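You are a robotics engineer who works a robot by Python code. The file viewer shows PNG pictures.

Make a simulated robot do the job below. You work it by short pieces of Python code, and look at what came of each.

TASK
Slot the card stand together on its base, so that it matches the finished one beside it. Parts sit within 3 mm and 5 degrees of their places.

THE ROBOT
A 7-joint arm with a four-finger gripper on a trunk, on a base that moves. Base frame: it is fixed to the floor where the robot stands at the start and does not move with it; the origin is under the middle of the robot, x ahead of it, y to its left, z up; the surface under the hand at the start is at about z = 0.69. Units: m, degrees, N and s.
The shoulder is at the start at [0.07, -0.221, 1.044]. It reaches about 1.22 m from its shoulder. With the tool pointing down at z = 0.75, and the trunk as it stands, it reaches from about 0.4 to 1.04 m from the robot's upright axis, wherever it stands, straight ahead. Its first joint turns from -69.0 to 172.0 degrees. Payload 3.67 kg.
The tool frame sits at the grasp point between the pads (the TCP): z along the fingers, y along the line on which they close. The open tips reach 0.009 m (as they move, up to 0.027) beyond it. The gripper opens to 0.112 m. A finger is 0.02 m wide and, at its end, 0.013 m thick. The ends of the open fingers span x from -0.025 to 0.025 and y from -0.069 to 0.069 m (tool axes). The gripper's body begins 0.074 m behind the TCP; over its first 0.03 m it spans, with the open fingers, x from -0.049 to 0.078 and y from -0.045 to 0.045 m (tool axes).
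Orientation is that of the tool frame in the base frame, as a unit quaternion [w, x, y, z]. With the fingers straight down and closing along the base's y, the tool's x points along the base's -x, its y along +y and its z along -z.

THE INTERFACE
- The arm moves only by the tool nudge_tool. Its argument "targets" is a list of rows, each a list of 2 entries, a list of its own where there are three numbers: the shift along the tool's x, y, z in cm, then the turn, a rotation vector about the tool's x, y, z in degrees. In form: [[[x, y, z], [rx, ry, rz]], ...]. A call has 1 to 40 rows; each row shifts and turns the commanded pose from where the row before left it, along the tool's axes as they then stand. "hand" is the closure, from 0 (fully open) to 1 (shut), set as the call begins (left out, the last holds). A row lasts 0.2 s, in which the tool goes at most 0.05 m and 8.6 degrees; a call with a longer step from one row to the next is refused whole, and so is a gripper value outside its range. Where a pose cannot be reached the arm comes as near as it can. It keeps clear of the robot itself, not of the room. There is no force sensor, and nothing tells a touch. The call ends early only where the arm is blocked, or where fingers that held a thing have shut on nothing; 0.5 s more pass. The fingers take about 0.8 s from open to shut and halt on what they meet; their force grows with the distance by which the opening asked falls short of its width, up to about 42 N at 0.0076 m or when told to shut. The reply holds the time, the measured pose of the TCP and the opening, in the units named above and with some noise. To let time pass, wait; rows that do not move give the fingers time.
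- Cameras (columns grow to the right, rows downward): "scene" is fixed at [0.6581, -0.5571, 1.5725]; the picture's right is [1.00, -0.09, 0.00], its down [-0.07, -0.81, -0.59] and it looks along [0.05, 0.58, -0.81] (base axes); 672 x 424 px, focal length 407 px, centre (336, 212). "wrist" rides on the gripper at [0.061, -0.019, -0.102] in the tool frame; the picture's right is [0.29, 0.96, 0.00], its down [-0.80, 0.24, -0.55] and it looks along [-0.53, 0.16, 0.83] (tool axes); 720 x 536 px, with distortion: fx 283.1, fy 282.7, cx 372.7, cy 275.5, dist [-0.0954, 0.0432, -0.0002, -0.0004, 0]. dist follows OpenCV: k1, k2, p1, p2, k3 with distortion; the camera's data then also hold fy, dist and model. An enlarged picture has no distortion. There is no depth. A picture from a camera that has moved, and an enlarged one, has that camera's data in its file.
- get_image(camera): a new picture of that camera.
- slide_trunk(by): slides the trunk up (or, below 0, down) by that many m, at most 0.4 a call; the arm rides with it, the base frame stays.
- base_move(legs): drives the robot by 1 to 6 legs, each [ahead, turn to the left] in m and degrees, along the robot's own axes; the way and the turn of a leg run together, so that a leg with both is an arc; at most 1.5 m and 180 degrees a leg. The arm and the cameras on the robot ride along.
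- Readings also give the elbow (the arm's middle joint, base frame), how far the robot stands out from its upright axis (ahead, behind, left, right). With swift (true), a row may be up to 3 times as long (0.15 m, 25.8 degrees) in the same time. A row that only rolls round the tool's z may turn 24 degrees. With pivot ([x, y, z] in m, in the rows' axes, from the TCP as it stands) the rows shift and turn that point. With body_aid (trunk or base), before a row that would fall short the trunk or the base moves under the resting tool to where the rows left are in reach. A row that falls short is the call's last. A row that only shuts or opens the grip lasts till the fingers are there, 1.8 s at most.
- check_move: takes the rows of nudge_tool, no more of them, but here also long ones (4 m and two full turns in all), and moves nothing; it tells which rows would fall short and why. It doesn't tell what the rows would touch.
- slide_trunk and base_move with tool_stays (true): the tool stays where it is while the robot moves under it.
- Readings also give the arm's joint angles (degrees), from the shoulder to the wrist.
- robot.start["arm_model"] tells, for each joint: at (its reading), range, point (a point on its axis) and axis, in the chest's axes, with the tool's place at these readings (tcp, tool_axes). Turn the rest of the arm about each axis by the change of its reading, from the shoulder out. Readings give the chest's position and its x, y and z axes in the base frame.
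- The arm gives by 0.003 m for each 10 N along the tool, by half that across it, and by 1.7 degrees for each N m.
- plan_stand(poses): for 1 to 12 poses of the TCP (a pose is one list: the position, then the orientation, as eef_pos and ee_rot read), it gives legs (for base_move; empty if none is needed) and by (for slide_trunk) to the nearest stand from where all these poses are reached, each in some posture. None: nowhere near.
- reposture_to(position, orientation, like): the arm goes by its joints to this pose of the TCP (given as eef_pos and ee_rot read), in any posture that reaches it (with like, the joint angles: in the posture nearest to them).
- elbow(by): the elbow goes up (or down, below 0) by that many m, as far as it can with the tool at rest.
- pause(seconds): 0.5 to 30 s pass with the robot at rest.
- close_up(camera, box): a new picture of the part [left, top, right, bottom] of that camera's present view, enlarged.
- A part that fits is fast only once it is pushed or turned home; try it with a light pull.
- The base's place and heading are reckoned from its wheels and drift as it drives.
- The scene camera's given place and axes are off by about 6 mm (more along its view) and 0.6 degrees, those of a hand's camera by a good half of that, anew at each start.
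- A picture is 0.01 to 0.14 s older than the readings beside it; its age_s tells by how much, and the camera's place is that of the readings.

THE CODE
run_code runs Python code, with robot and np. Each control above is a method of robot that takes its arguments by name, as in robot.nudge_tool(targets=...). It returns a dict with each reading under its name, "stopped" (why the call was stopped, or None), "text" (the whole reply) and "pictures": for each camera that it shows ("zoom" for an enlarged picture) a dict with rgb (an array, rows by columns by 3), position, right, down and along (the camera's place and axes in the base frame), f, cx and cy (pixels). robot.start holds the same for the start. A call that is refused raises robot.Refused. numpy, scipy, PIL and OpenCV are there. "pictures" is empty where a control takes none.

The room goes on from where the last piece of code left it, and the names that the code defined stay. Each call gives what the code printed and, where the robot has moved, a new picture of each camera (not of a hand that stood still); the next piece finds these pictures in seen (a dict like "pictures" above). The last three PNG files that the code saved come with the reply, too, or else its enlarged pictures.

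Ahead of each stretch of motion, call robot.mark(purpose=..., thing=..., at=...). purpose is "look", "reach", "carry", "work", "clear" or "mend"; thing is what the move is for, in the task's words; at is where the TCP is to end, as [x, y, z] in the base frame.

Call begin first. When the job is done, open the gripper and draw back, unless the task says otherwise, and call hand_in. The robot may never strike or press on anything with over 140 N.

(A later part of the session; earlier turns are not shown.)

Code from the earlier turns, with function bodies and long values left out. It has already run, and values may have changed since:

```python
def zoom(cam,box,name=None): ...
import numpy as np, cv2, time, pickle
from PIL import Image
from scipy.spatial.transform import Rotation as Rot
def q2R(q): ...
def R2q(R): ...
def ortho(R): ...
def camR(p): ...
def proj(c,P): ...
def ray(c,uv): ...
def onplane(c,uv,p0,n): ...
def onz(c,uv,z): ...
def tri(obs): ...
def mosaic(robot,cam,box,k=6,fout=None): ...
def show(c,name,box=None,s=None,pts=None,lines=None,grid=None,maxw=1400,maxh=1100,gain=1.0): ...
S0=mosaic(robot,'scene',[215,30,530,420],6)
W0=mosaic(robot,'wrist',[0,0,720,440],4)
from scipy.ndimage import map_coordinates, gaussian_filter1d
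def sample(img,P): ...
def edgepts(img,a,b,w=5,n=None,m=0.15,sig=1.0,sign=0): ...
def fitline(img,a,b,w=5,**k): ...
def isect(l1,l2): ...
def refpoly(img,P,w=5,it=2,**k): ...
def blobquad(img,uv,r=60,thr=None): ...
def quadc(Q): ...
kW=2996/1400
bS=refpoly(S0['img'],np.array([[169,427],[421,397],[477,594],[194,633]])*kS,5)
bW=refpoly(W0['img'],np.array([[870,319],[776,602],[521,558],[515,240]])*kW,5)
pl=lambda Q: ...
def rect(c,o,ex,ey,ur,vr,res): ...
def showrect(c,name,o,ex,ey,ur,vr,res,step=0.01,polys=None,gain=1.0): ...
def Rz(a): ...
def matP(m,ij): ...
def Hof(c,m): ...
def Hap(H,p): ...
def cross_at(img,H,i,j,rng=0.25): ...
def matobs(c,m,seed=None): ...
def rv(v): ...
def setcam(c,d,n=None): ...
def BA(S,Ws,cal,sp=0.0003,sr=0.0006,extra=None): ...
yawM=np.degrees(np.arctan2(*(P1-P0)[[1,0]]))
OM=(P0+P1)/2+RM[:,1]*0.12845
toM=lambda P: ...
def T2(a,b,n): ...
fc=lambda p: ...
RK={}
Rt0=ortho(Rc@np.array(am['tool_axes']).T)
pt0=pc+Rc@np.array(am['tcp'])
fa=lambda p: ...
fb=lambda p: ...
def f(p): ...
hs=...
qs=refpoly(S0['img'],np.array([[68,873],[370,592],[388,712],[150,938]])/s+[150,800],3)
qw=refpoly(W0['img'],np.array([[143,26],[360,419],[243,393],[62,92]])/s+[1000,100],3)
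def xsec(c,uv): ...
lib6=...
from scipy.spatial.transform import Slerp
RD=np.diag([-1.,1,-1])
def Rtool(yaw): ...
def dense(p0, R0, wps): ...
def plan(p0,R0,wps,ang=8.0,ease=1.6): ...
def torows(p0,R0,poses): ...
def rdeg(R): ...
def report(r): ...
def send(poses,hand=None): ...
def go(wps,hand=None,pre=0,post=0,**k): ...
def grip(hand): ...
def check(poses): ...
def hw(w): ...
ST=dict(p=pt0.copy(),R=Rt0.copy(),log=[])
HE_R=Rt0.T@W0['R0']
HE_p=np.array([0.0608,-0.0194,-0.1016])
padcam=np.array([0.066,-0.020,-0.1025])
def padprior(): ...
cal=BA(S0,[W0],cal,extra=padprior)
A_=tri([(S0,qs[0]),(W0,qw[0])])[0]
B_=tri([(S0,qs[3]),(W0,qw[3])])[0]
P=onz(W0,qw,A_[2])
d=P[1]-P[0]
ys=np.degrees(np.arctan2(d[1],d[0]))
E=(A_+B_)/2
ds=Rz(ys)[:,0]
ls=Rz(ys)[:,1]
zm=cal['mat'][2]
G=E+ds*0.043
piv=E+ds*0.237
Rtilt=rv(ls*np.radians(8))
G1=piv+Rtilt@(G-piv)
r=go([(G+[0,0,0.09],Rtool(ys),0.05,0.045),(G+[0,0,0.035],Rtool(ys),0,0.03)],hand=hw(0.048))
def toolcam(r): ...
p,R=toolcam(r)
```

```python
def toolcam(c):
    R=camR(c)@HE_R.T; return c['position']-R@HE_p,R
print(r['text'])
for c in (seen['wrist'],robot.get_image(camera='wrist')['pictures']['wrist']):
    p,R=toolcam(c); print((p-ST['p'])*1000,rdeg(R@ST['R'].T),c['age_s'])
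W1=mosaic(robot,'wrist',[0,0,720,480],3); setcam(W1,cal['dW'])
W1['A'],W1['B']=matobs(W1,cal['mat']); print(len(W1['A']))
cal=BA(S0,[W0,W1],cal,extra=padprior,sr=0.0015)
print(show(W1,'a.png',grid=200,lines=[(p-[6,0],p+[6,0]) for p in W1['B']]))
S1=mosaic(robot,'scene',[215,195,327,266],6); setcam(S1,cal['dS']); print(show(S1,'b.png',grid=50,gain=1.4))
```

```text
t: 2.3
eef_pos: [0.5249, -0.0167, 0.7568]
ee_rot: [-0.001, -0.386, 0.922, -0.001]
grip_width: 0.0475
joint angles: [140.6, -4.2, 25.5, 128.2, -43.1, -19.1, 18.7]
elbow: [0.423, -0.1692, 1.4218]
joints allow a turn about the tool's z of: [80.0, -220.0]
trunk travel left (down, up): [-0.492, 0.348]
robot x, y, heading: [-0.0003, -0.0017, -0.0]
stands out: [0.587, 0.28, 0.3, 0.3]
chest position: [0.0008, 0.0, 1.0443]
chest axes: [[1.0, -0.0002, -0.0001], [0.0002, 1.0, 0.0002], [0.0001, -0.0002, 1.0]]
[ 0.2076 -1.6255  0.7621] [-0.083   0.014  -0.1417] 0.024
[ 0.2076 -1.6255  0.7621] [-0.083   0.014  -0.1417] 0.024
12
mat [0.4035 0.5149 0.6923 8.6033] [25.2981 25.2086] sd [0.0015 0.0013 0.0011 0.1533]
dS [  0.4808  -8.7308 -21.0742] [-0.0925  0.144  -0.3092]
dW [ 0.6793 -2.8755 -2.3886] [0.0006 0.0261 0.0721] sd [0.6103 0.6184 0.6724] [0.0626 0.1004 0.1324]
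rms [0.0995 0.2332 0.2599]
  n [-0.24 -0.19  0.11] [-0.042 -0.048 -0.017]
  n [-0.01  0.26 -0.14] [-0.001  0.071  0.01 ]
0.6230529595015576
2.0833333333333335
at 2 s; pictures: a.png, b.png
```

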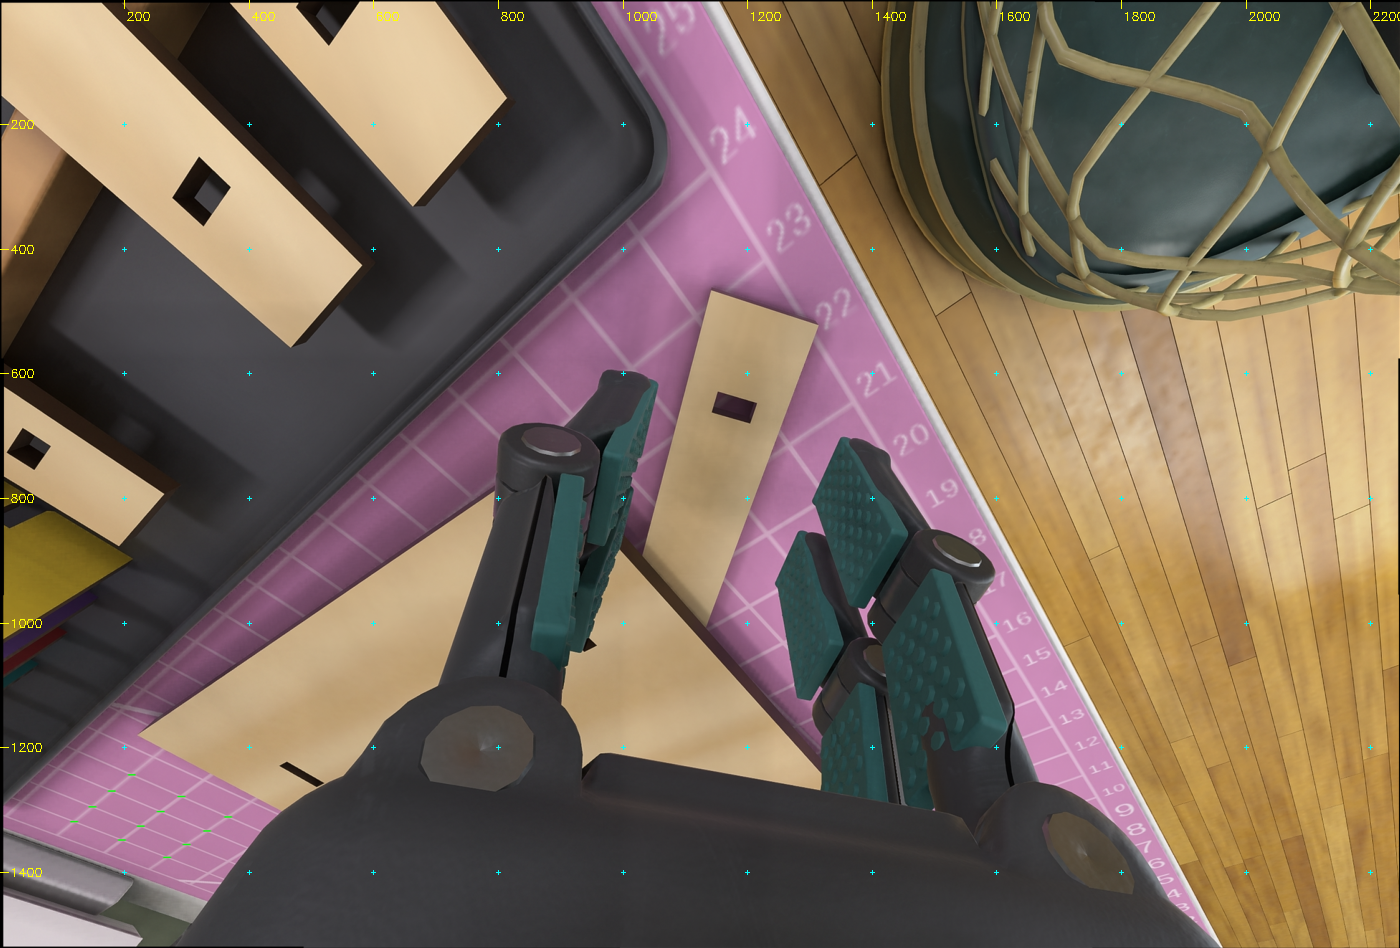

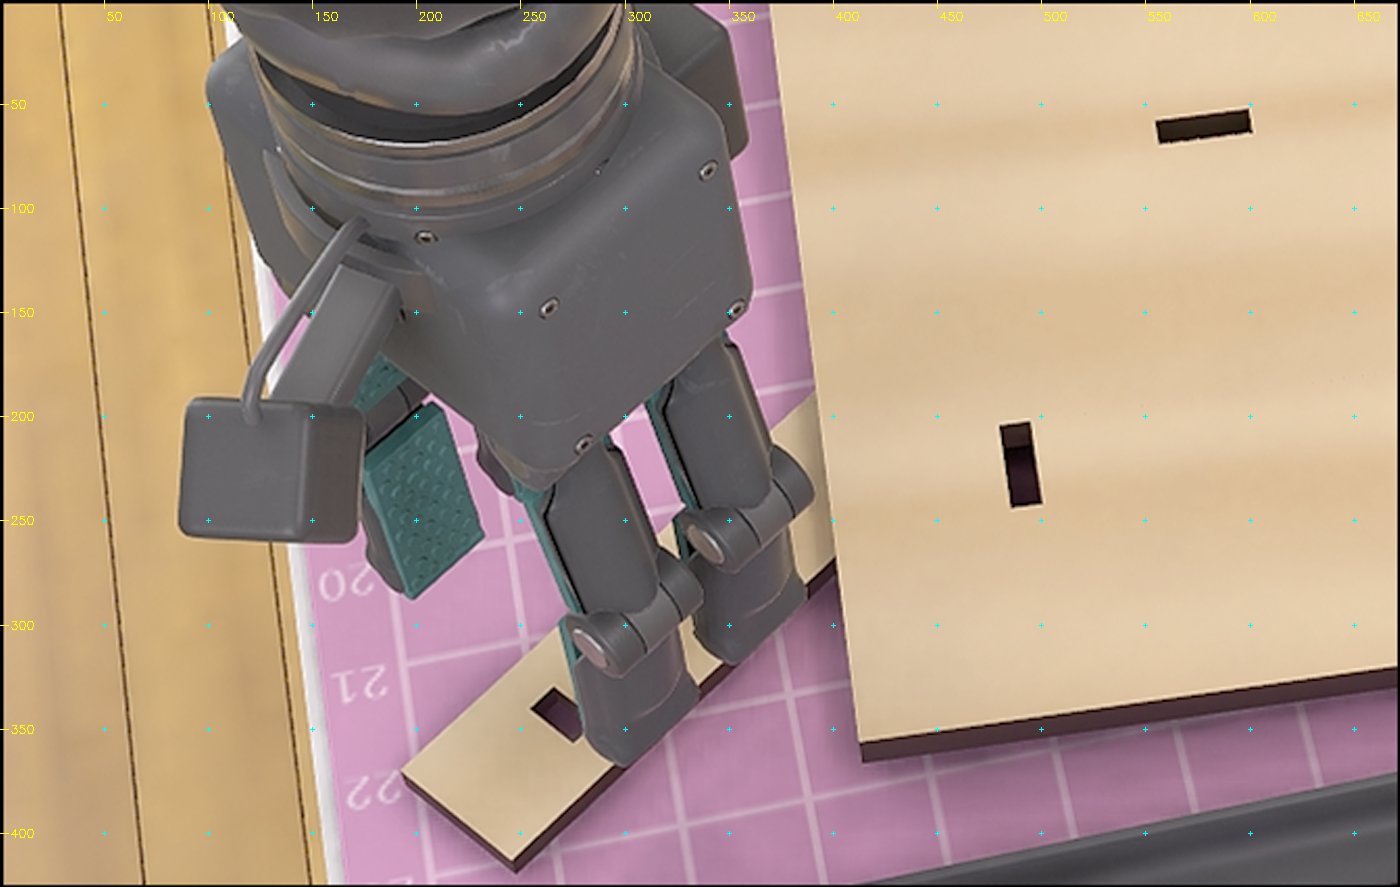

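```python
lib7 = r'''
from scipy.spatial import cKDTree
class Prism:
    def __init__(s,loops,t,M,o,res=0.1):
        s.loops=[]
        for i,l in enumerate(loops):
            l=np.array(l,float); ar=np.sum(l[:,0]*np.roll(l[:,1],-1)-l[:,1]*np.roll(l[:,0],-1))
            s.loops.append(l if (ar>0)==(i==0) else l[::-1])
        s.t=t; s.M=np.array(M,float).T; s.o=np.array(o,float); s.res=res; s._m=None; s._s={}
        s.lo=s.loops[0].min(0)-.5; s.hi=s.loops[0].max(0)+.5
    def mask(s):
        if s._m is None:
            sh=np.ceil((s.hi-s.lo)/s.res).astype(int)+1; m=np.zeros((sh[1],sh[0]),np.uint8)
            cv2.fillPoly(m,[np.round((l-s.lo)/s.res*16).astype(np.int32) for l in s.loops],1,8,4)
            s._m=cv2.erode(m,np.ones((3,3),np.uint8))>0
        return s._m
    def edges(s):
        E=[]
        for l in s.loops:
            for i in range(len(l)):
                a,b=l[i],l[(i+1)%len(l)]
                for w in (-1,1): E.append([np.r_[a,w*s.t/2],np.r_[b,w*s.t/2]])
                E.append([np.r_[a,-s.t/2],np.r_[a,s.t/2]])
        return (np.array(E)@s.M.T+s.o)/1000
    def samples(s,step=0.5):
        if step not in s._s:
            E=s.edges(); I=[];T=[]
            for i,e in enumerate(E):
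                n=max(1,int(np.linalg.norm(e[1]-e[0])*1000/step)); I+= [i]*n; T+=list((np.arange(n)+.5)/n)
            I=np.array(I);T=np.array(T); D=E[I,1]-E[I,0]
            s._s[step]=(E[I,0]+T[:,None]*D,D/np.linalg.norm(D,axis=1,keepdims=True),I,T)
        return s._s[step]
    def center(s): return (np.r_[(s.lo+s.hi)/2,0]@s.M.T+s.o)/1000
    def hit(s,pose,P,C):
        R,p=pose; L=lambda X:(((X-p)@R)*1000-s.o)@s.M
        A=L(P); D=L(C[None])-A; lo=np.r_[s.lo,-s.t/2+.05]; hi=np.r_[s.hi,s.t/2-.05]
        D=np.where(np.abs(D)<1e-9,1e-9,D); t1=(lo-A)/D; t2=(hi-A)/D
        t0=np.maximum(np.minimum(t1,t2).max(1),0); tn=np.minimum(np.maximum(t1,t2).min(1),1)
        out=np.zeros(len(P),bool); k=np.where(tn>t0)[0]
        if len(k):
            ts=t0[k,None]+(tn-t0)[k,None]*np.linspace(0,1,40); X=A[k,None,:2]+ts[...,None]*D[k,None,:2]
            m=s.mask(); ij=np.round((X-s.lo)/s.res).astype(int)
            out[k]=m[np.clip(ij[...,1],0,m.shape[0]-1),np.clip(ij[...,0],0,m.shape[1]-1)].any(1)
        return out
def rc(cx,cy,w,h): return [(cx-w/2,cy-h/2),(cx+w/2,cy-h/2),(cx+w/2,cy+h/2),(cx-w/2,cy+h/2)]
def notch(c,w,z,d,ch=1.0):
    s=np.sign(d); return [(c-w/2-ch,z),(c-w/2,z+s*ch),(c-w/2,z+d),(c+w/2,z+d),(c+w/2,z+s*ch),(c+w/2+ch,z)]
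def tab(c,w,z,d,ch=1.0):
    s=np.sign(d); return [(c-w/2,z),(c-w/2,z+d-s*ch),(c-w/2+ch,z+d),(c+w/2-ch,z+d),(c+w/2,z+d-s*ch),(c+w/2,z)]
PAR=dict(t=5.8,nw=6.6,hl=20.6,hw=6.6,bt=9,ba=120,bb=130,L=120,a0=-105,da=48,dz=34,z0=34,aN=10,aT=31,tw=12,th=5.8,nd=13,aE=111,aH=99,hd=16,zT=170,aB=20,bn=25.3,bh=50.6,bnd=25.3,t1=75,t2=-60,tb=40,td=8.3,tl=20,lh=44.5,lnd=13,hh=62,hnd=16,sw=32,sl=12.6,sn=6.8,sp=90)
LIPS=['purple','teal','yellow','red']
def build(q):
    g=type('Q',(),q); G={}
    XY=[[1,0,0],[0,1,0],[0,0,1]]; XZ=[[1,0,0],[0,0,1],[0,-1,0]]; YZ=[[0,1,0],[0,0,1],[1,0,0]]
    G['base']=Prism([rc(0,0,2*g.ba,2*g.bb)]+[rc(a,b,g.hl,g.hw) for a in(g.t1,g.t2) for b in(-g.sp,g.sp)]+[rc(g.aB,b,g.hw,g.hl) for b in(-g.tb,g.tb)],g.bt,XY,[0,0,-g.bt/2])
    bot=[(g.a0,0)]+tab(g.t2,g.tl,0,-g.td)+notch(g.aB,g.nw,0,g.bn)+tab(g.t1,g.tl,0,-g.td)+[(g.aE,0)]
    top=[]
    for k in range(4):
        a=g.a0+g.da*k; z=g.z0+g.dz*k; top+=[(a,z)]+notch(a+g.aN,g.nw,z,-g.nd)+tab(a+g.aT,g.tw,z,g.th)+[(a+g.da,z)]
    top+=[(g.a0+4*g.da,g.zT)]+notch(g.aH,g.nw,g.zT,-g.hd)+[(g.aE,g.zT)]
    G['s1']=Prism([bot+top[::-1]],g.t,XZ,[0,-g.sp,0]); G['s2']=Prism([bot+top[::-1]],g.t,XZ,[0,g.sp,0])
    bot=[(-g.L,0)]+tab(-g.tb,g.tl,0,-g.td)+tab(g.tb,g.tl,0,-g.td)+[(g.L,0)]; top=[(-g.L,g.bh)]+notch(-g.sp,g.nw,g.bh,-g.bnd)+notch(g.sp,g.nw,g.bh,-g.bnd)+[(g.L,g.bh)]
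    G['brace']=Prism([bot+top[::-1]],g.t,YZ,[g.aB,0,0])
    strip=lambda h,d:[(-g.L,0)]+notch(-g.sp,g.nw,0,d)+notch(g.sp,g.nw,0,d)+[(g.L,0),(g.L,h),(-g.L,h)]
    for k in range(4):
        a=g.a0+g.da*k; z=g.z0+g.dz*k
        G[LIPS[k]]=Prism([strip(g.lh,g.lnd)],g.t,YZ,[a+g.aN,0,z-26])
        G['sh%d'%k]=Prism([rc(0,0,g.sw,2*g.L),rc(0,-g.sp,g.sl,g.sn),rc(0,g.sp,g.sl,g.sn)],g.t,XY,[a+g.aT,0,z+g.t/2])
    G['header']=Prism([strip(g.hh,g.hnd)],g.t,YZ,[g.aH,0,g.zT-32])
    return G
def tipz(w): return 0.027-0.058+np.sqrt(0.058**2-(w/2-0.013)**2)
def gripocc(p,R,w,cam):
    h=w*500; tz=tipz(w)*1000; YZ=[[0,1,0],[0,0,1],[1,0,0]]; out=[]
    for s in(-1,1):
        pr=[(h-.3,tz+2.5),(h+15,tz+2.5),(h+15,tz-37),(h+25,tz-41),(h+25,tz-55),(42,-75),(14,-75),(min(h+1,14),-66),(h-.3,tz-52)]
        out.append((Prism([[(s*y,z) for y,z in pr]],56,YZ,[0,0,0],0.25),(R,p)))
    out.append((Prism([rc(0,-155,86,170)],60 if cam=='wrist' else 70,YZ,[0,0,0],1),(R,p)))
    out.append((Prism([rc(0,-115,50,70)],30,YZ,[-40,0,0],1),(R,p)))
    if cam=='scene':
        out.append((Prism([rc(-15,-122,56,60)],70,YZ,[62,0,0],1),(R,p)))
        out.append((Prism([rc(0,-215,95,110)],95,YZ,[0,0,0],1),(R,p)))
    return out
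def armocc(p,R,elbow):
    a=p-R[:,2]*0.222; d=np.array(elbow)-a; L=np.linalg.norm(d); d/=L; e=np.cross(d,[0,0,1]); e/=np.linalg.norm(e)
    circ=[(55*np.cos(t),55*np.sin(t)) for t in np.linspace(0,6.28,12,endpoint=False)]
    return [(Prism([circ],L*1000,np.eye(3),[0,0,L*500],1),(np.stack([e,np.cross(d,e),d],1),a))]
def geo(n): return GEO[n[2:] if n.startswith('M:') else n]
def visible(c,n,poses,sep=3.5):
    g=geo(n); R,p=poses[n]; P,D,I,T=g.samples(); Pw=P@R.T+p
    z=(Pw-c['C'])@c['R'][:,2]; uv=proj(c,Pw); h,w=c['img'].shape[:2]
    k=np.where((z>0.02)&(uv[:,0]>12)&(uv[:,1]>12)&(uv[:,0]<w-12)&(uv[:,1]<h-12))[0]
    for gg,ps in [(geo(m),poses[m]) for m in poses]+c.get('occ',[])+STATIC:
        if len(k): k=k[~gg.hit(ps,Pw[k],c['C'])]
    if len(k)==0: return k,k
    tg=proj(c,Pw[k]+1e-4*D[k]@R.T)-uv[k]; tg/=np.linalg.norm(tg,axis=1,keepdims=True)+1e-12
    pr=cKDTree(uv[k]).query_pairs(sep,output_type='ndarray'); pr=pr[I[k][pr[:,0]]!=I[k][pr[:,1]]]
    ok=np.ones(len(k),bool); ok[pr.ravel()]=False
    return k[ok],k
def measure(c,n,poses,w,k=None,thr=2.5):
    if k is None: k,_=visible(c,n,poses)
    if len(k)<3: return None
    g=geo(n); R,p=poses[n]; P,D,I,T=g.samples()
    cnt=np.bincount(I[k])[I[k]]; k=k[(np.arange(len(k))%np.maximum(1,np.round(np.sqrt(cnt/12)).astype(int)))==0]
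    Pw=P[k]@R.T+p; uv=proj(c,Pw); tg=proj(c,Pw+1e-4*D[k]@R.T)-uv; tg/=np.linalg.norm(tg,axis=1,keepdims=True)+1e-12; nr=np.c_[-tg[:,1],tg[:,0]]
    ss=np.arange(-w-3,w+3.01,0.25); X=uv[:,None]+ss[None,:,None]*nr[:,None]
    V=sum(sample(c['img'],X+j*tg[:,None]) for j in(-1.2,0,1.2))/3
    G=np.linalg.norm(gaussian_filter1d(V,3.2,axis=1,order=1,mode='nearest')*4,axis=2)
    pk=(G[:,1:-1]>=G[:,:-2])&(G[:,1:-1]>G[:,2:])&(np.abs(ss[1:-1])<=w)
    sc=np.where(pk,G[:,1:-1]*np.exp(-0.5*(ss[1:-1]/(0.8*w))**2),0); j=sc.argmax(1)+1; i=np.arange(len(k))
    ok=(sc.max(1)>0)&(G[i,j]>thr)&(V.sum(2).min(1)>1)
    den=np.minimum(G[i,j-1]-2*G[i,j]+G[i,j+1],-1e-9); s=ss[j]+0.25*np.clip(0.5*(G[i,j-1]-G[i,j+1])/den,-1,1)
    if ok.sum()<3: return None
    pol=np.sign(V[i,np.minimum(j+4,len(ss)-1)].sum(1)-V[i,np.maximum(j-4,0)].sum(1))
    return dict(c=c,n=n,P=P[k][ok],I=I[k][ok],T=T[k][ok],q=(uv+s[:,None]*nr)[ok],nr=nr[ok],wt=np.clip(G[i,j]/15,0.2,1)[ok],pol=pol[ok])
def move(pose,d,cen):
    Q=rv(d[3:]); return (Q@pose[0],Q@(pose[1]-cen)+cen+d[:3])
def cenof(n,poses): return poses[n][0]@geo(n).center()+poses[n][1]
BIAS=dict(scene=0.0,wrist=0.0)
def fit(cams,poses,groups,use,freecams=(),ws=(8,5,3,2),gp=(0.003,0.03),cp=(0.001,0.004),verbose=True,flat=()):
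    # groups: lists of part names that move together; use: parts whose edges are measured
    p0=dict(poses); cen=[np.mean([cenof(n,poses) for n in g],0) for g in groups]; c0=[(c['C'].copy(),c['R'].copy()) for c in freecams]
    ng=len(groups); x=np.zeros(6*(ng+len(freecams)))
    sig=np.concatenate([([gp[0]]*2+[2e-5]+[1e-4]*2+[gp[1]] if i in flat else [gp[0]]*3+[gp[1]]*3) for i in range(ng)]+[[cp[0]]*3+[cp[1]]*3]*len(freecams))
    def ap(x):
        for i,g in enumerate(groups):
            for n in g: poses[n]=move(p0[n],x[6*i:6*i+6],cen[i])
        for i,c in enumerate(freecams):
            d=x[6*(ng+i):6*(ng+i)+6]; c['C']=c0[i][0]+d[:3]; c['R']=rv(d[3:])@c0[i][1]
    def res(x):
        ap(x); r=[]
        for m in MS:
            R,p=poses[m['n']]; r.append(((proj(m['c'],m['P']@R.T+p)-m['q'])*m['nr']).sum(1)-BIAS[m['c']['cam']]*m['pol'])
        for c in MC:
            I=c['A'].astype(int); r.append((proj(c,matP(cal['mat'],c['A']+np.c_[cal['oi'][I[:,0]],cal['oj'][I[:,1]]]))-c['B']).ravel())
        return r
    MC=[c for c in freecams if len(c.get('A',[]))]
    for w in ws:
        ap(x); MS=[m for m in(measure(c,n,poses,w) for c in cams for n in use) if m]
        W0_=np.concatenate([m['wt'] for m in MS]+[np.full(2*len(c['A']),1.5) for c in MC])
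        for it in range(8):
            r=np.concatenate(res(x))
            if it%4==0: J=np.stack([(np.concatenate(res(x+1e-6*e))-r)/1e-6 for e in np.eye(len(x))],1)
            sc=max(0.5,w*0.7*0.7**it); W=W0_**2/(1+(r/sc)**2)**2/0.6**2
            H=J.T@(J*W[:,None])+np.diag(1/sig**2); x=x-np.linalg.solve(H,J.T@(W*r)+x/sig**2)
    r=res(x); sd=np.sqrt(np.diag(np.linalg.inv(H)))
    if verbose:
        if verbose>1: print('  '+'; '.join('%s/%s n%d in%d%% %.2f'%(m['c']['cam'][0],m['n'],len(a),100*np.mean(np.abs(a)<0.8),np.median(np.abs(a))) for m,a in zip(MS,r)))
        for i,nm in enumerate([g[0] for g in groups]+['cam']*len(freecams)):
            d=x[6*i:6*i+6]; s=sd[6*i:6*i+6]; print('  %-7s moved'%nm,np.round(d[:3]*1000,2),np.round(np.degrees(d[3:]),2),'sd',np.round(s[:3]*1000,2),np.round(np.degrees(s[3:]),2))
    for m,a in zip(MS,r): m['r']=a
    return MS
def overlay(c,name,poses,names,box=None,s=None,gain=1.2,maxw=1400,maxh=1100,pad=40,every=3):
    pts=[]
    for n in names:
        _,k=visible(c,n,poses); R,p=poses[n]; pts.append(proj(c,geo(n).samples()[0][k[::every]]@R.T+p) if len(k) else np.zeros((0,2)))
    A=np.vstack(pts)
    if box is None: box=np.r_[np.maximum(A.min(0)-pad,0),np.minimum(A.max(0)+pad,c['img'].shape[1::-1])]
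    box=[int(v) for v in box]
    s=show(c,name,box,s,gain=gain,maxw=maxw,maxh=maxh); o=np.array(Image.open(name))
    for i,P in enumerate(pts):
        q=np.round((P-box[:2])*s).astype(int); q=q[(q[:,0]>=0)&(q[:,1]>=0)&(q[:,0]<o.shape[1])&(q[:,1]<o.shape[0])]
        o[q[:,1],q[:,0]]=(0,255,0) if i==0 else (0,200,255)
    Image.fromarray(o).save(name)
def place(n,R,world,local=None):
    l=geo(n).center() if local is None else np.array(local)/1000
    return (R,np.array(world)-R@l)
'''
open('lib7.py','w').write(lib7); exec(lib7)
def scaleprior():
    return np.r_[padprior(),(np.linalg.norm(tri([(S0,hs[1][0]),(W0,hw_[1])])[0]-tri([(S0,hs[1][1]),(W0,hw_[2])])[0])-0.18)/0.00002]
hw_=[quadc(blobquad(W0['img'],np.array(p)*kW,40)) for p in ([338,122],[360,228],[43,179])]
# old frame -> new frame through the mat
mold=np.array([0.4104,0.5105,0.6913,8.501,0.0250403,0.0249517])
cal=BA(S0,[W0,W1],cal,extra=scaleprior,sp=0.0006,sr=0.0015); setcam(S1,cal['dS'])
m=cal['mat']; dy=m[3]-mold[3]
o2n=lambda P:(np.array(P)-mold[:3])@Rz(dy).T*(m[4]/mold[4])+m[:3]
GEO=build(PAR); PO={}
yr=8.51+dy; Rr=Rz(yr)
for k in LIPS+['brace','header']:
    P,Q=RK[k]; g=GEO[k]; PO[k]=place(k,Rr,o2n((P+Q)/2),[g.o[0]-2.9,0,g.o[2]+g.hi[1]-.5])
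for k in ('s1','s2'):
    PO[k]=place(k,Rz(yr-90),o2n(RK[k][0]),[111,GEO[k].o[1]-2.9,170])
for k,p in zip(('sh3','sh2','sh0'),([0.5637,-0.2261,0.7122],[0.6145,-0.2185,0.7122],[0.7161,-0.2033,0.7122])): PO[k]=place(k,Rr,o2n(p))
PO['sh1']=place('sh1',Rz(45.44+dy-90),o2n(np.array([0.5008,-0.0467,0.6946])+Rz(45.44)[:,0]*0.1186))
Bc=np.array([tri([(S0,a),(W0,b)])[0] for a,b in zip(bS,bW)]); ea=Bc[0]+Bc[1]-Bc[2]-Bc[3]; eb=Bc[0]+Bc[3]-Bc[1]-Bc[2]; ea/=np.linalg.norm(ea); eb/=np.linalg.norm(eb)
PO['base']=(ortho(np.stack([ea,eb,np.cross(ea,eb)],1)),Bc.mean(0))
PM={'M:'+k:(Rz(yawM+dy),o2n(OM)) for k in GEO}
STATIC=[]
for k in LIPS+['brace','header','s1','s2']:
    c=cenof(k,PO); c[2]=m[2]+0.003
    for s in(-1,1): STATIC.append((Prism([rc(s*6.5,0,6.5,156)],19,np.eye(3),[0,0,9.5],0.5),(Rr,c)))
overlay(S0,'a.png',PO,list(PO)); overlay(W1,'b.png',PO,list(PO)); overlay(S0,'c.png',PM,list(PM))
```

```text
mat [0.4027 0.5162 0.6914 8.598 ] [25.3581 25.2685] sd [0.0015 0.0007 0.0007 0.1631]
dS [  0.3206  -8.3925 -22.8338] [-0.0925  0.1471 -0.3049]
dW [ 1.0888 -3.1421 -2.2766] [0.0079 0.0107 0.0819] sd [0.7098 0.7077 0.7874] [0.0623 0.1047 0.1397]
rms [0.098  0.2324 0.1385]
  n [-0.53 -0.3   0.39] [-0.032 -0.053 -0.005]
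  n [-0.05  0.4  -0.51] [-0.013  0.067 -0.003]
at 2 s; pictures: a.png, b.png, c.png
```

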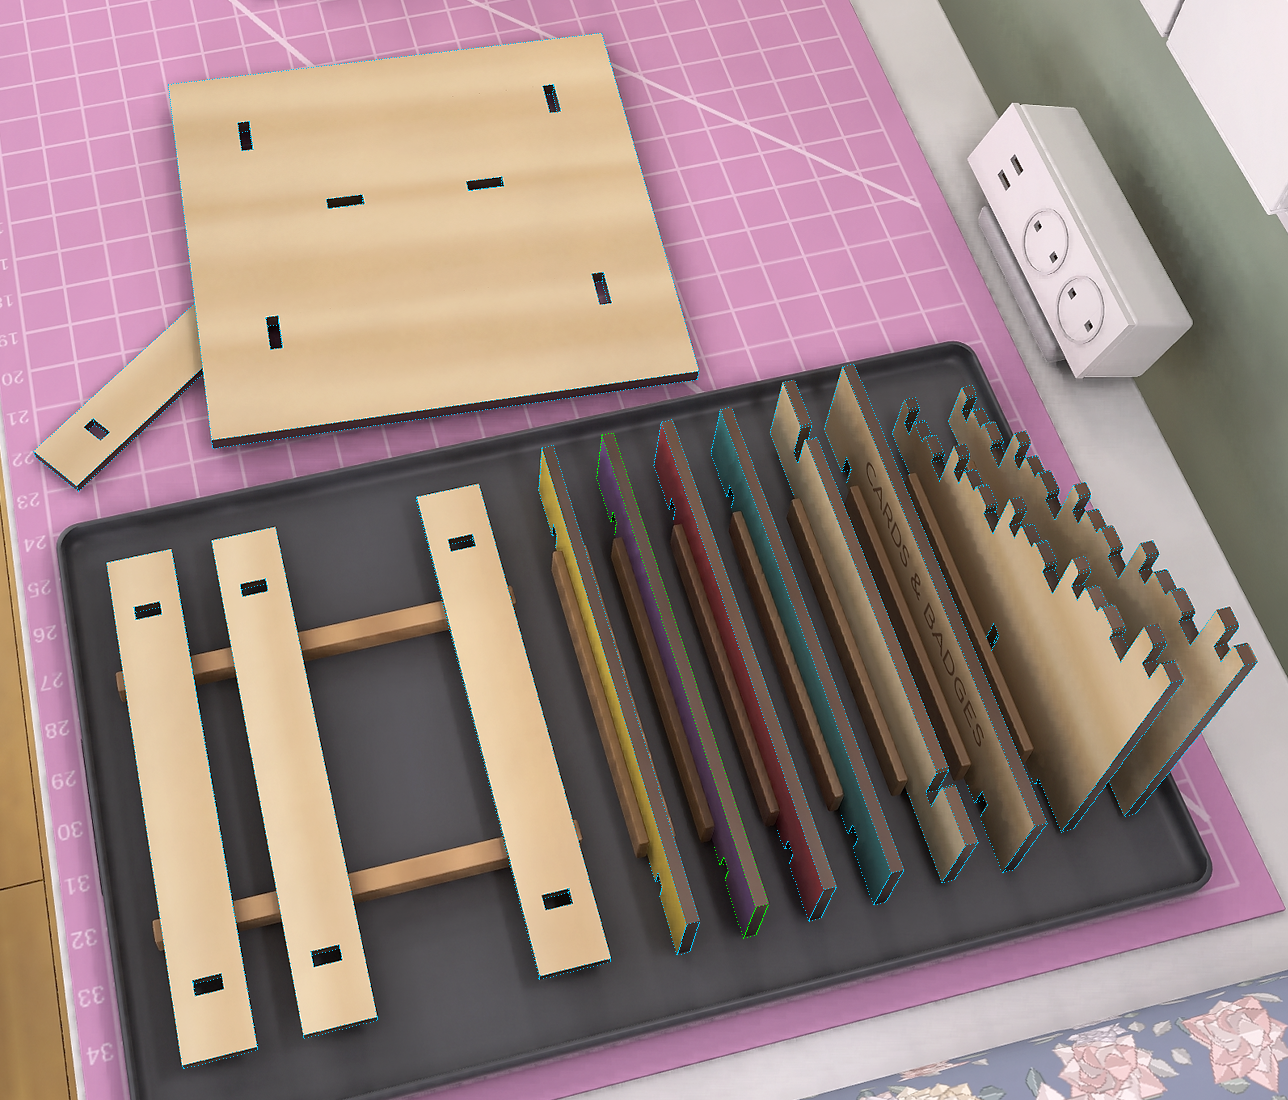

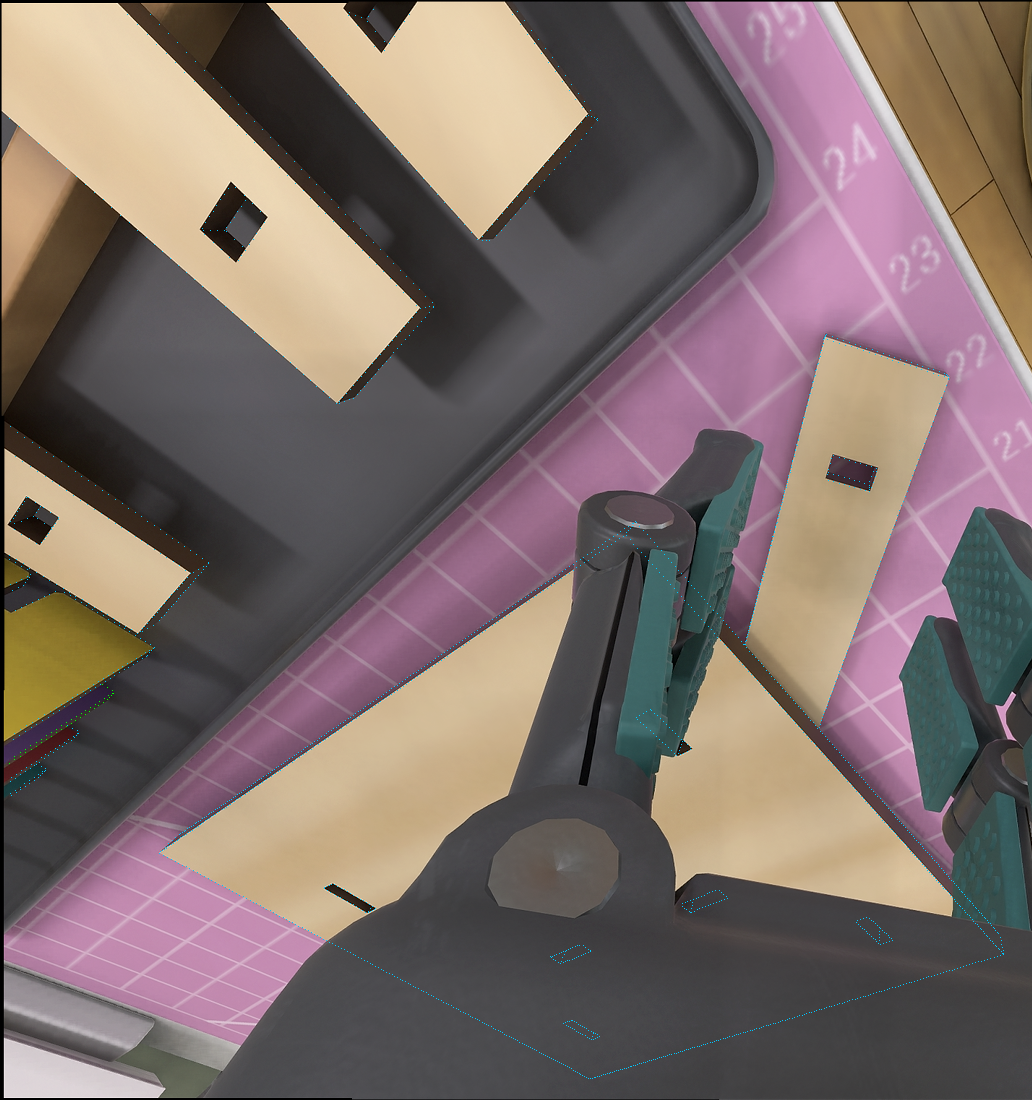

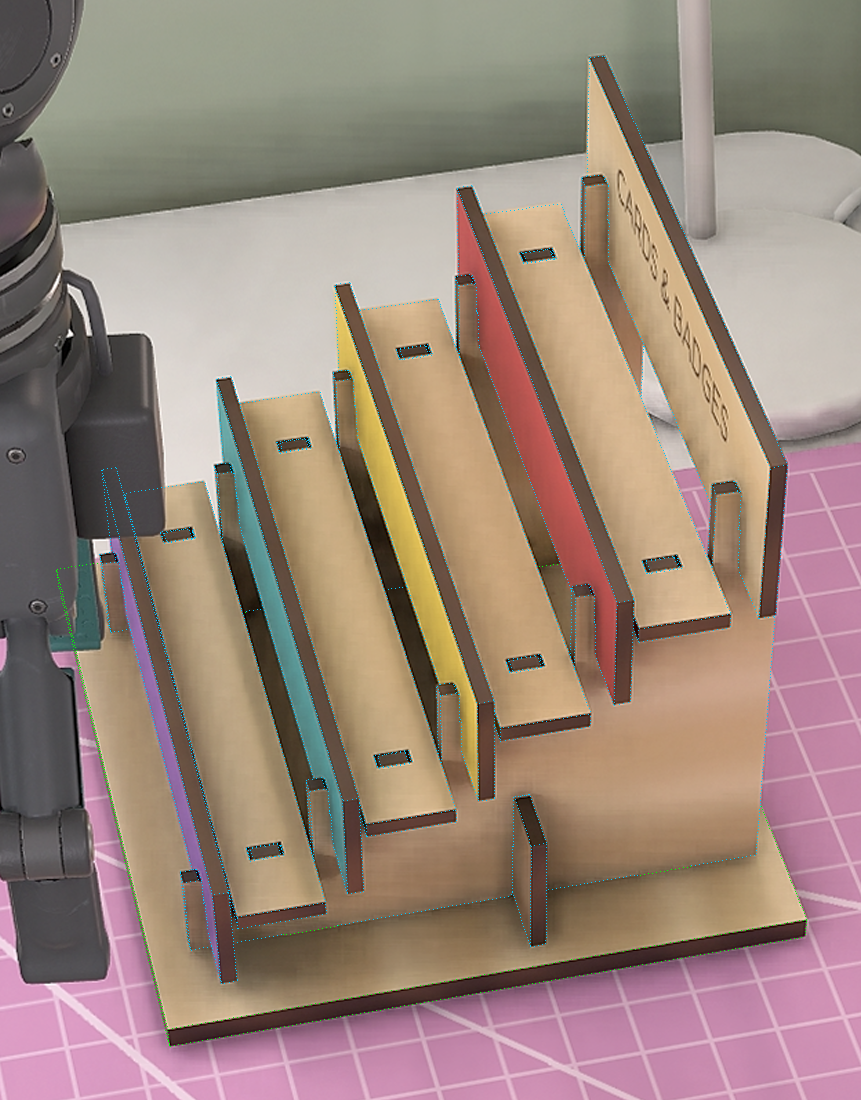

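```python
W0['occ']=gripocc(pt0,Rt0,0.112,'wrist'); S0['occ']=gripocc(pt0,Rt0,0.112,'scene'); W1['occ']=gripocc(ST['p'],ST['R'],0.0475,'wrist')
W0['cmd']=(pt0.copy(),Rt0.copy()); W1['cmd']=(ST['p'].copy(),ST['R'].copy())
t=time.time()
ALL={**PO,**PM}
groups=[[n] for n in PO]+[list(PM)]
def fitpar(MS,poses,groups,keys,freecams=()):
    global GEO
    cen=[np.mean([cenof(n,poses) for n in g],0) for g in groups]; gi={n:i for i,g in enumerate(groups) for n in g}
    c0=[(c['C'].copy(),c['R'].copy()) for c in freecams]; nk=len(keys); ng=len(groups)
    def res(x):
        q=dict(PAR); q.update({k:PAR[k]+x[i]*1000 for i,k in enumerate(keys)}); G=build(q); E={k:g.edges() for k,g in G.items()}; r=[]
        for i,c in enumerate(freecams):
            d=x[nk+6*(ng+i):][:6]; c['C']=c0[i][0]+d[:3]; c['R']=rv(d[3:])@c0[i][1]
        for m in MS:
            e=E[m['n'].replace('M:','')][m['I']]; P=e[:,0]+m['T'][:,None]*(e[:,1]-e[:,0]); i=gi[m['n']]
            R,p=move(poses[m['n']],x[nk+6*i:][:6],cen[i]); r.append(((proj(m['c'],P@R.T+p)-m['q'])*m['nr']).sum(1)-1000*x[-1 if m['c']['cam']=='scene' else -2]*m['pol'])
        return np.concatenate(r)
    x=np.zeros(nk+6*(ng+len(freecams))+2); sig=np.r_[[.0005]*nk,([.001]*3+[.01]*3)*(ng+len(freecams)),.001,.001]
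    r=res(x); J=np.stack([(res(x+1e-6*e)-r)/1e-6 for e in np.eye(len(x))],1); w=np.concatenate([m['wt'] for m in MS])
    for it in range(10):
        r=res(x); W=w**2/(1+(r/max(.6,2*.7**it))**2)**2/.36; H=J.T@(J*W[:,None])+np.diag(1/sig**2); x-=np.linalg.solve(H,J.T@(W*r)+x/sig**2)
    r=res(x); sd=np.sqrt(np.diag(np.linalg.inv(H)))
    for i,k in enumerate(keys): PAR[k]=round(PAR[k]+x[i]*1000,2)
    for n,i in gi.items(): poses[n]=move(poses[n],x[nk+6*i:][:6],cen[i])
    GEO=build(PAR); BIAS.update(scene=x[-1]*1000,wrist=x[-2]*1000)
    print({k:'%.2f±%.2f'%(PAR[k],sd[i]*1000) for i,k in enumerate(keys)},BIAS,np.median(np.abs(r)))
MS=fit([S0,W0,W1],ALL,groups,list(ALL),[W1],ws=(4,2.5),verbose=0); print(time.time()-t)
fitpar(MS,ALL,groups,list(PAR),[W1]); print(time.time()-t)
MS=fit([S0,W0,W1],ALL,groups,list(ALL),[W1],ws=(2,),verbose=2)
fitpar(MS,ALL,groups,list(PAR),[W1]); print(time.time()-t)
for n in list(PO)+['M:base']: print(n,cenof(n,ALL),Rot.from_matrix(ALL[n][0]).as_euler('ZYX',degrees=True))
```

```text
4.0468573570251465
{'t': '6.07±0.01', 'nw': '6.52±0.02', 'hl': '20.70±0.04', 'hw': '6.70±0.03', 'bt': '9.04±0.03', 'ba': '120.06±0.01', 'bb': '130.06±0.01', 'L': '120.05±0.01', 'a0': '-105.03±0.02', 'da': '48.00±0.01', 'dz': '34.02±0.01', 'z0': '34.11±0.03', 'aN': '10.03±0.01', 'aT': '31.04±0.02', 'tw': '12.09±0.05', 'th': '5.96±0.02', 'nd': '13.01±0.05', 'aE': '111.03±0.03', 'aH': '99.01±0.04', 'hd': '15.99±0.04', 'zT': '170.18±0.04', 'aB': '20.00±0.02', 'bn': '25.30±0.25', 'bh': '50.19±0.13', 'bnd': '25.06±0.18', 't1': '75.03±0.04', 't2': '-60.02±0.04', 'tb': '40.01±0.04', 'td': '8.29±0.37', 'tl': '20.00±0.50', 'lh': '44.04±0.03', 'lnd': '12.93±0.23', 'hh': '62.04±0.05', 'hnd': '15.88±0.23', 'sw': '32.07±0.01', 'sl': '12.70±0.02', 'sn': '6.91±0.01', 'sp': '90.01±0.01'}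 {'scene': np.float64(0.05904745126694107), 'wrist': np.float64(0.056795789626027285)} 0.06199658196095738
6.053790092468262
  s/purple n369 in100% 0.06; s/teal n386 in100% 0.05; s/yellow n364 in89% 0.05; s/red n381 in100% 0.06; s/brace n531 in100% 0.05; s/header n418 in100% 0.05; s/s1 n1119 in97% 0.07; s/s2 n1088 in99% 0.07; s/sh3 n293 in99% 0.08; s/sh2 n366 in99% 0.08; s/sh0 n286 in94% 0.07; s/sh1 n260 in100% 0.06; s/base n663 in99% 0.06; s/M:base n263 in95% 0.06; s/M:s1 n512 in80% 0.26; s/M:s2 n253 in88% 0.21; s/M:brace n140 in97% 0.13; s/M:purple n304 in76% 0.08; s/M:sh0 n261 in99% 0.08; s/M:teal n367 in98% 0.05; s/M:sh1 n257 in99% 0.06; s/M:yellow n366 in98% 0.07; s/M:sh2 n259 in99% 0.07; s/M:red n372 in98% 0.05; s/M:sh3 n260 in98% 0.07; s/M:header n396 in96% 0.07; w/yellow n16 in100% 0.06; w/brace n5 in100% 0.03; w/header n7 in100% 0.03; w/s1 n434 in95% 0.08; w/s2 n367 in96% 0.08; w/sh3 n266 in100% 0.06; w/sh2 n241 in100% 0.05; w/sh0 n238 in99% 0.05; w/sh1 n186 in96% 0.05; w/base n652 in100% 0.04; w/M:base n401 in100% 0.05; w/M:s1 n168 in97% 0.08; w/M:s2 n339 in86% 0.12; w/M:brace n92 in93% 0.07; w/M:purple n391 in100% 0.05; w/M:sh0 n212 in100% 0.06; w/M:teal n282 in100% 0.05; w/M:sh1 n109 in99% 0.05; w/M:yellow n66 in100% 0.05; w/M:header n37 in100% 0.06; w/purple n66 in100% 0.06; w/teal n5 in80% 0.18; w/yellow n132 in100% 0.05; w/red n42 in100% 0.06; w/sh3 n180 in100% 0.04; w/sh2 n275 in100% 0.07; w/sh0 n230 in100% 0.05; w/sh1 n210 in100% 0.06; w/base n235 in100% 0.04
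  purple  moved [ 0.    0.   -0.01] [ 0.   -0.01 -0.  ] sd [0.03 0.03 0.13] [0.05 0.06 0.01]
  teal    moved [ 0.   -0.    0.01] [0. 0. 0.] sd [0.09 0.15 0.33] [0.09 0.07 0.02]
  yellow  moved [ 0.   -0.    0.01] [-0.  0.  0.] sd [0.02 0.02 0.04] [0.02 0.04 0.01]
  red     moved [-0.    0.    0.01] [ 0. -0.  0.] sd [0.03 0.03 0.11] [0.05 0.06 0.01]
  brace   moved [-0. -0.  0.] [-0. -0. -0.] sd [0.03 0.03 0.08] [0.03 0.04 0.01]
  header  moved [-0.   -0.    0.01] [-0.  0. -0.] sd [0.03 0.03 0.08] [0.04 0.03 0.01]
  s1      moved [ 0.01 -0.    0.01] [-0.  0. -0.] sd [0.01 0.01 0.02] [0.01 0.01 0.01]
  s2      moved [-0.   -0.    0.01] [-0. -0.  0.] sd [0.01 0.01 0.02] [0.01 0.02 0.01]
  sh3     moved [0.   0.   0.01] [-0.01  0.03 -0.  ] sd [0.01 0.01 0.04] [0.03 0.11 0.01]
  sh2     moved [-0. -0.  0.] [-0.    0.01  0.  ] sd [0.01 0.01 0.02] [0.01 0.06 0.01]
  sh0     moved [ 0. -0.  0.] [-0.  0.  0.] sd [0.02 0.01 0.02] [0.01 0.05 0.01]
  sh1     moved [ 0.01 -0.    0.01] [-0.01 -0.02 -0.  ] sd [0.03 0.03 0.1 ] [0.11 0.11 0.02]
  base    moved [0. 0. 0.] [-0.  0.  0.] sd [0.01 0.01 0.02] [0.01 0.01 0.01]
  M:base  moved [ 0.   -0.    0.01] [-0. -0. -0.] sd [0.01 0.02 0.02] [0.01 0.01 0.  ]
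  cam     moved [-0.   -0.02 -0.01] [ 0.01 -0.    0.  ] sd [0.02 0.04 0.03] [0.01 0.01 0.  ]
{'t': '6.07±0.01', 'nw': '6.52±0.02', 'hl': '20.70±0.04', 'hw': '6.70±0.03', 'bt': '9.04±0.03', 'ba': '120.06±0.01', 'bb': '130.06±0.01', 'L': '120.05±0.01', 'a0': '-105.03±0.02', 'da': '48.00±0.01', 'dz': '34.02±0.01', 'z0': '34.11±0.03', 'aN': '10.03±0.01', 'aT': '31.04±0.02', 'tw': '12.08±0.05', 'th': '5.96±0.02', 'nd': '13.01±0.06', 'aE': '111.03±0.03', 'aH': '99.00±0.04', 'hd': '15.99±0.04', 'zT': '170.19±0.04', 'aB': '20.00±0.02', 'bn': '25.29±0.25', 'bh': '50.14±0.13', 'bnd': '25.01±0.18', 't1': '75.03±0.04', 't2': '-60.02±0.04', 'tb': '40.01±0.04', 'td': '8.28±0.37', 'tl': '20.00±0.50', 'lh': '44.04±0.03', 'lnd': '12.75±0.24', 'hh': '62.04±0.05', 'hnd': '15.85±0.23', 'sw': '32.07±0.01', 'sl': '12.70±0.02', 'sn': '6.91±0.01', 'sp': '90.01±0.01'} {'scene': np.float64(0.059393142268628615), 'wrist': np.float64(0.05795932908175996)} 0.06240604807893702
9.930606126785278
purple [ 0.7946 -0.1939  0.7175] [ 8.5923 -0.0817 -0.0295]
teal [ 0.8559 -0.1846  0.7174] [ 8.6032 -0.1025  0.0024]
yellow [ 0.7639 -0.1985  0.7175] [ 8.6033 -0.0164  0.0003]
red [ 0.8252 -0.1893  0.7175] [ 8.6027 -0.0436 -0.0081]
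brace [ 0.8866 -0.18    0.7248] [ 8.5942  0.0029 -0.0152]
header [ 0.9172 -0.1753  0.7264] [ 8.5903 -0.0086 -0.0309]
s1 [ 0.9483 -0.1737  0.7848] [-81.4024  -0.0037  -0.0064]
s2 [ 0.979  -0.169   0.7848] [-81.3995  -0.0062   0.0038]
sh3 [ 0.5592 -0.2295  0.7125] [ 8.5997 -0.0537 -0.019 ]
sh2 [ 0.6107 -0.2217  0.7125] [ 8.6009 -0.0493 -0.0127]
sh0 [ 0.7135 -0.2062  0.7125] [ 8.603  -0.0519 -0.0099]
sh1 [0.5794 0.0377 0.6945] [-44.4758   0.2014  -0.1327]
base [0.6952 0.0885 0.7009] [95.1955 -0.9996  1.2685]
M:base [0.7024 0.4295 0.6958] [ 8.595   0.0104 -0.0061]
at 2 s; pictures: none, as the robot has not moved
```

```python
PAR.update(t=6.03,nw=6.58,hl=20.7,hw=6.7,bt=9,ba=120.03,bb=130.03,L=120.03,a0=-105,da=48,dz=34,z0=34.03,aN=10,aT=31,tw=12.04,th=6,nd=13,aE=111,aH=99,hd=16,zT=170.03,aB=20,bn=25,bh=50.03,bnd=25,t1=75,t2=-60,tb=40,td=8.5,tl=20,lh=44.03,lnd=13,hh=62.03,hnd=16,sw=32.04,sl=12.7,sn=6.9,sp=90)
GEO=build(PAR)
MS=fit([S0,W0,W1],ALL,groups,list(ALL),[W1],ws=(2,),verbose=0)
PO={n:ALL[n] for n in PO}; PM={n:ALL[n] for n in PM}; PO_start=dict(PO)
for a,b in (([415,599],[842,438]),([484,535],[812,501])):
    P,e=tri([(S1,np.array(a)/2.08333),(W1,np.array(b)/0.62305)]); print(P,ST['R'].T@(P-ST['p']),e[0])
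for W in (W0,W1): print(W['cmd'][1].T@(W['C']-W['cmd'][0]), rdeg(W['cmd'][1].T@W['R']@HE_R.T))
c=dict(W1); showrect(W1,'a.png',ST['p']+ST['R'][:,0]*0.025,ST['R'][:,1],-ST['R'][:,2],(-.06,.06),(-.04,.085),0.00015,0.01,gain=1.4)
print({n:round(float((PO[n][0]@GEO[n].edges().reshape(-1,3).T)[2].min()+PO[n][1][2]),4) for n in PO})
```

```text
[ 0.4909 -0.0148  0.7267] [0.0227 0.0257 0.0303] 9.401963211574973e-05
[ 0.5049 -0.0031  0.7304] [0.0046 0.0239 0.0265] 1.8036596226437276e-05
[ 0.0652 -0.0202 -0.1023] [-0.018  -0.0299  0.0678]
[ 0.0652 -0.0201 -0.102 ] [-0.0089  0.1666  0.2221]
{'purple': 0.6954, 'teal': 0.6954, 'yellow': 0.6955, 'red': 0.6954, 'brace': 0.6955, 'header': 0.6954, 's1': 0.6954, 's2': 0.6954, 'sh3': 0.7094, 'sh2': 0.7095, 'sh0': 0.7095, 'sh1': 0.6912, 'base': 0.6915}
at 2 s; pictures: a.png
```

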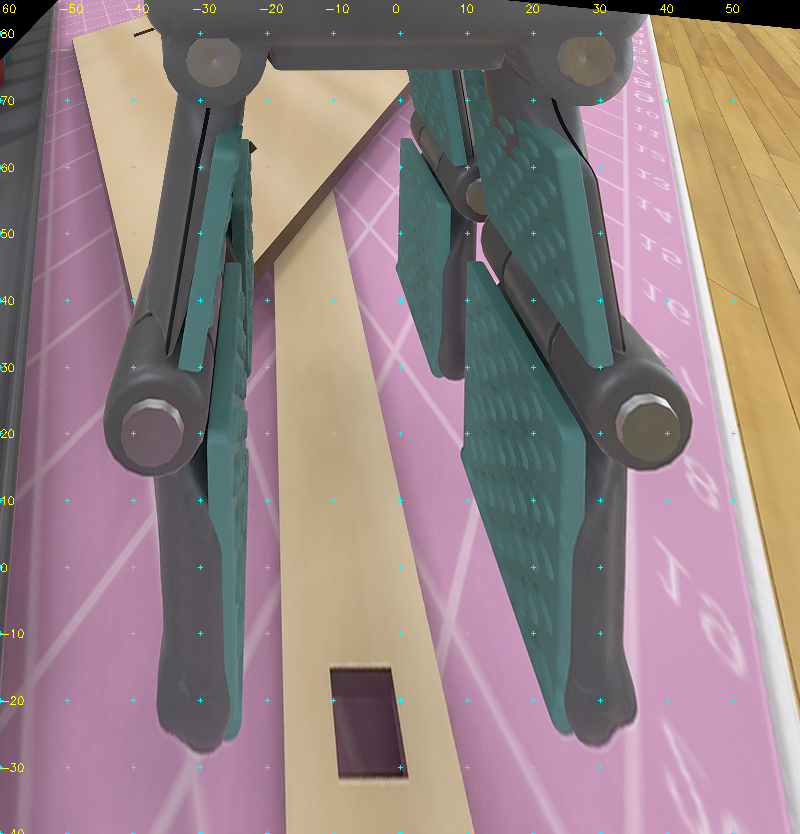

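```python
zm=cal['mat'][2]; ys=Rot.from_matrix(PO['sh1'][0]).as_euler('ZYX',degrees=True)[0]+90; ds=Rz(ys)[:,0]; ls=Rz(ys)[:,1]
cs=cenof('sh1',PO); G=cs-ds*0.076; G[2]=zm+0.028
bc=PO['base'][0]@np.array([-.12,.13,0])+PO['base'][1]; print('base corner in grip axes',(bc-G)@Rz(ys))
print(G)
robot.mark(purpose='reach',thing='shelf under the base',at=G.tolist())
go([(G,Rtool(ys),0,0.015)])
grip(1)
lib8=r'''
def wview(box=(0,0,720,440),k=3,mat=True):
    c=mosaic(robot,'wrist',list(box),k); c['cmd']=(ST['p'].copy(),ST['R'].copy())
    c['C']=ST['p']+ST['R']@HE[0]; c['R']=ST['R']@HE[1]; c['w']=ST['last']['grip_width']
    c['occ']=gripocc(ST['p'],ST['R'],c['w'],'wrist'); c['rd']={k:v for k,v in ST['last'].items() if k!='pictures'}
    if mat:
        try: c['A'],c['B']=matobs(c,cal['mat'])
        except Exception as e: print('mat',e)
    return c
def sview(P,pad=8,k=6):
    c=dict(S0); c.update(f=407.3,cx=336,cy=212); uv=proj(c,P)
    box=np.r_[np.maximum(uv.min(0)-pad,0),np.minimum(uv.max(0)+pad,[672,424])]
    c=mosaic(robot,'scene',box.tolist(),k); c['C']=S0['C'].copy(); c['R']=S0['R'].copy()
    c['occ']=gripocc(ST['p'],ST['R'],ST['last']['grip_width'],'scene')+armocc(ST['p'],ST['R'],ST['last']['elbow'])
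    return c
def verts(names,poses=None):
    poses=poses or PO
    return np.vstack([geo(n).edges().reshape(-1,3)@poses[n][0].T+poses[n][1] for n in names])
def tooltrue(c):
    R=c['R']@HE[1].T; return c['C']-R@HE[0],R
def toolerr(c):
    p,R=tooltrue(c); print('  tool true-cmd mm',np.round((p-c['cmd'][0])*1000,2),'deg',np.round(rdeg(R@c['cmd'][1].T),2))
    TL.append(dict(C=c['C'].copy(),R=c['R'].copy(),C0=c['C0'],R0=c['R0'],cmd=c['cmd'],rd=c.get('rd')))
def rel(pose,p,R): return (R.T@pose[0],R.T@(pose[1]-p))
def absl(h,p,R): return (R@h[0],R@h[1]+p)
def eul(R): return Rot.from_matrix(R).as_euler('ZYX',degrees=True)
'''
open('lib8.py','w').write(lib8); exec(lib8)
HE=[np.array([0.0652,-0.0199,-0.1021]),rv(np.radians([-0.01,0.07,0.14]))@HE_R]; TL=[]
toolerr(W0); toolerr(W1)
W=wview(); S=sview(verts(['sh1','base']))
MS=fit([W,S],PO,[['sh1'],['base']],['sh1','base','sh0','sh2','sh3','yellow'],[W],ws=(12,8,5,3,2),verbose=2); toolerr(W)
overlay(W,'a.png',PO,['sh1','base','sh0','sh2','sh3']); overlay(S,'b.png',PO,['sh1','base'])
```

```text
base corner in grip axes [ 0.0167 -0.0545 -0.0133]
[ 0.5261 -0.0166  0.7194]
t 3.6 pos [ 0.5235 -0.0162  0.7198] err mm [-2.6  0.4  0.4] deg [-0.09  0.21 -0.24] w 0.0475 stop None J [137.5, -7.9, 23.0, 127.4, -43.7, -14.4, 19.7] chest [0.0006, 0.0001, 1.0444]
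t 4.3 pos [ 0.5249 -0.0177  0.7203] err mm [-1.2 -1.1  0.9] deg [-0.04  0.11 -0.24] w 0.0318 stop None J [137.6, -7.9, 22.9, 127.6, -43.7, -14.2, 19.7] chest [0.0006, 0.0001, 1.0443]
  tool true-cmd mm [ 0.12 -0.24  0.34] deg [ 0.01 -0.1   0.07]
  tool true-cmd mm [ 0.16 -0.33 -0.2 ] deg [-0.07  0.07 -0.08]
  w/sh1 n198 in100% 0.07; w/base n191 in100% 0.05; w/sh0 n94 in100% 0.10; w/sh2 n237 in100% 0.09; w/sh3 n141 in100% 0.06; w/yellow n35 in100% 0.06; s/sh1 n104 in100% 0.05; s/base n641 in97% 0.05; s/sh0 n49 in100% 0.11; s/yellow n121 in100% 0.05
  sh1     moved [-0.17  0.24  0.  ] [ 0.05  0.   -0.14] sd [0.05 0.04 0.21] [0.15 0.18 0.04]
  base    moved [ 0.03 -0.03  0.05] [ 0.1  -0.08 -0.01] sd [0.02 0.02 0.03] [0.01 0.01 0.01]
  cam     moved [-1.32 -0.75  1.26] [ 0.1  -0.12 -0.13] sd [0.02 0.03 0.04] [0.01 0.01 0.  ]
  tool true-cmd mm [-0.98 -0.65  1.43] deg [ 0.1  -0.12 -0.13]
at 4 s; pictures: scene, wrist, a.png, b.png
```

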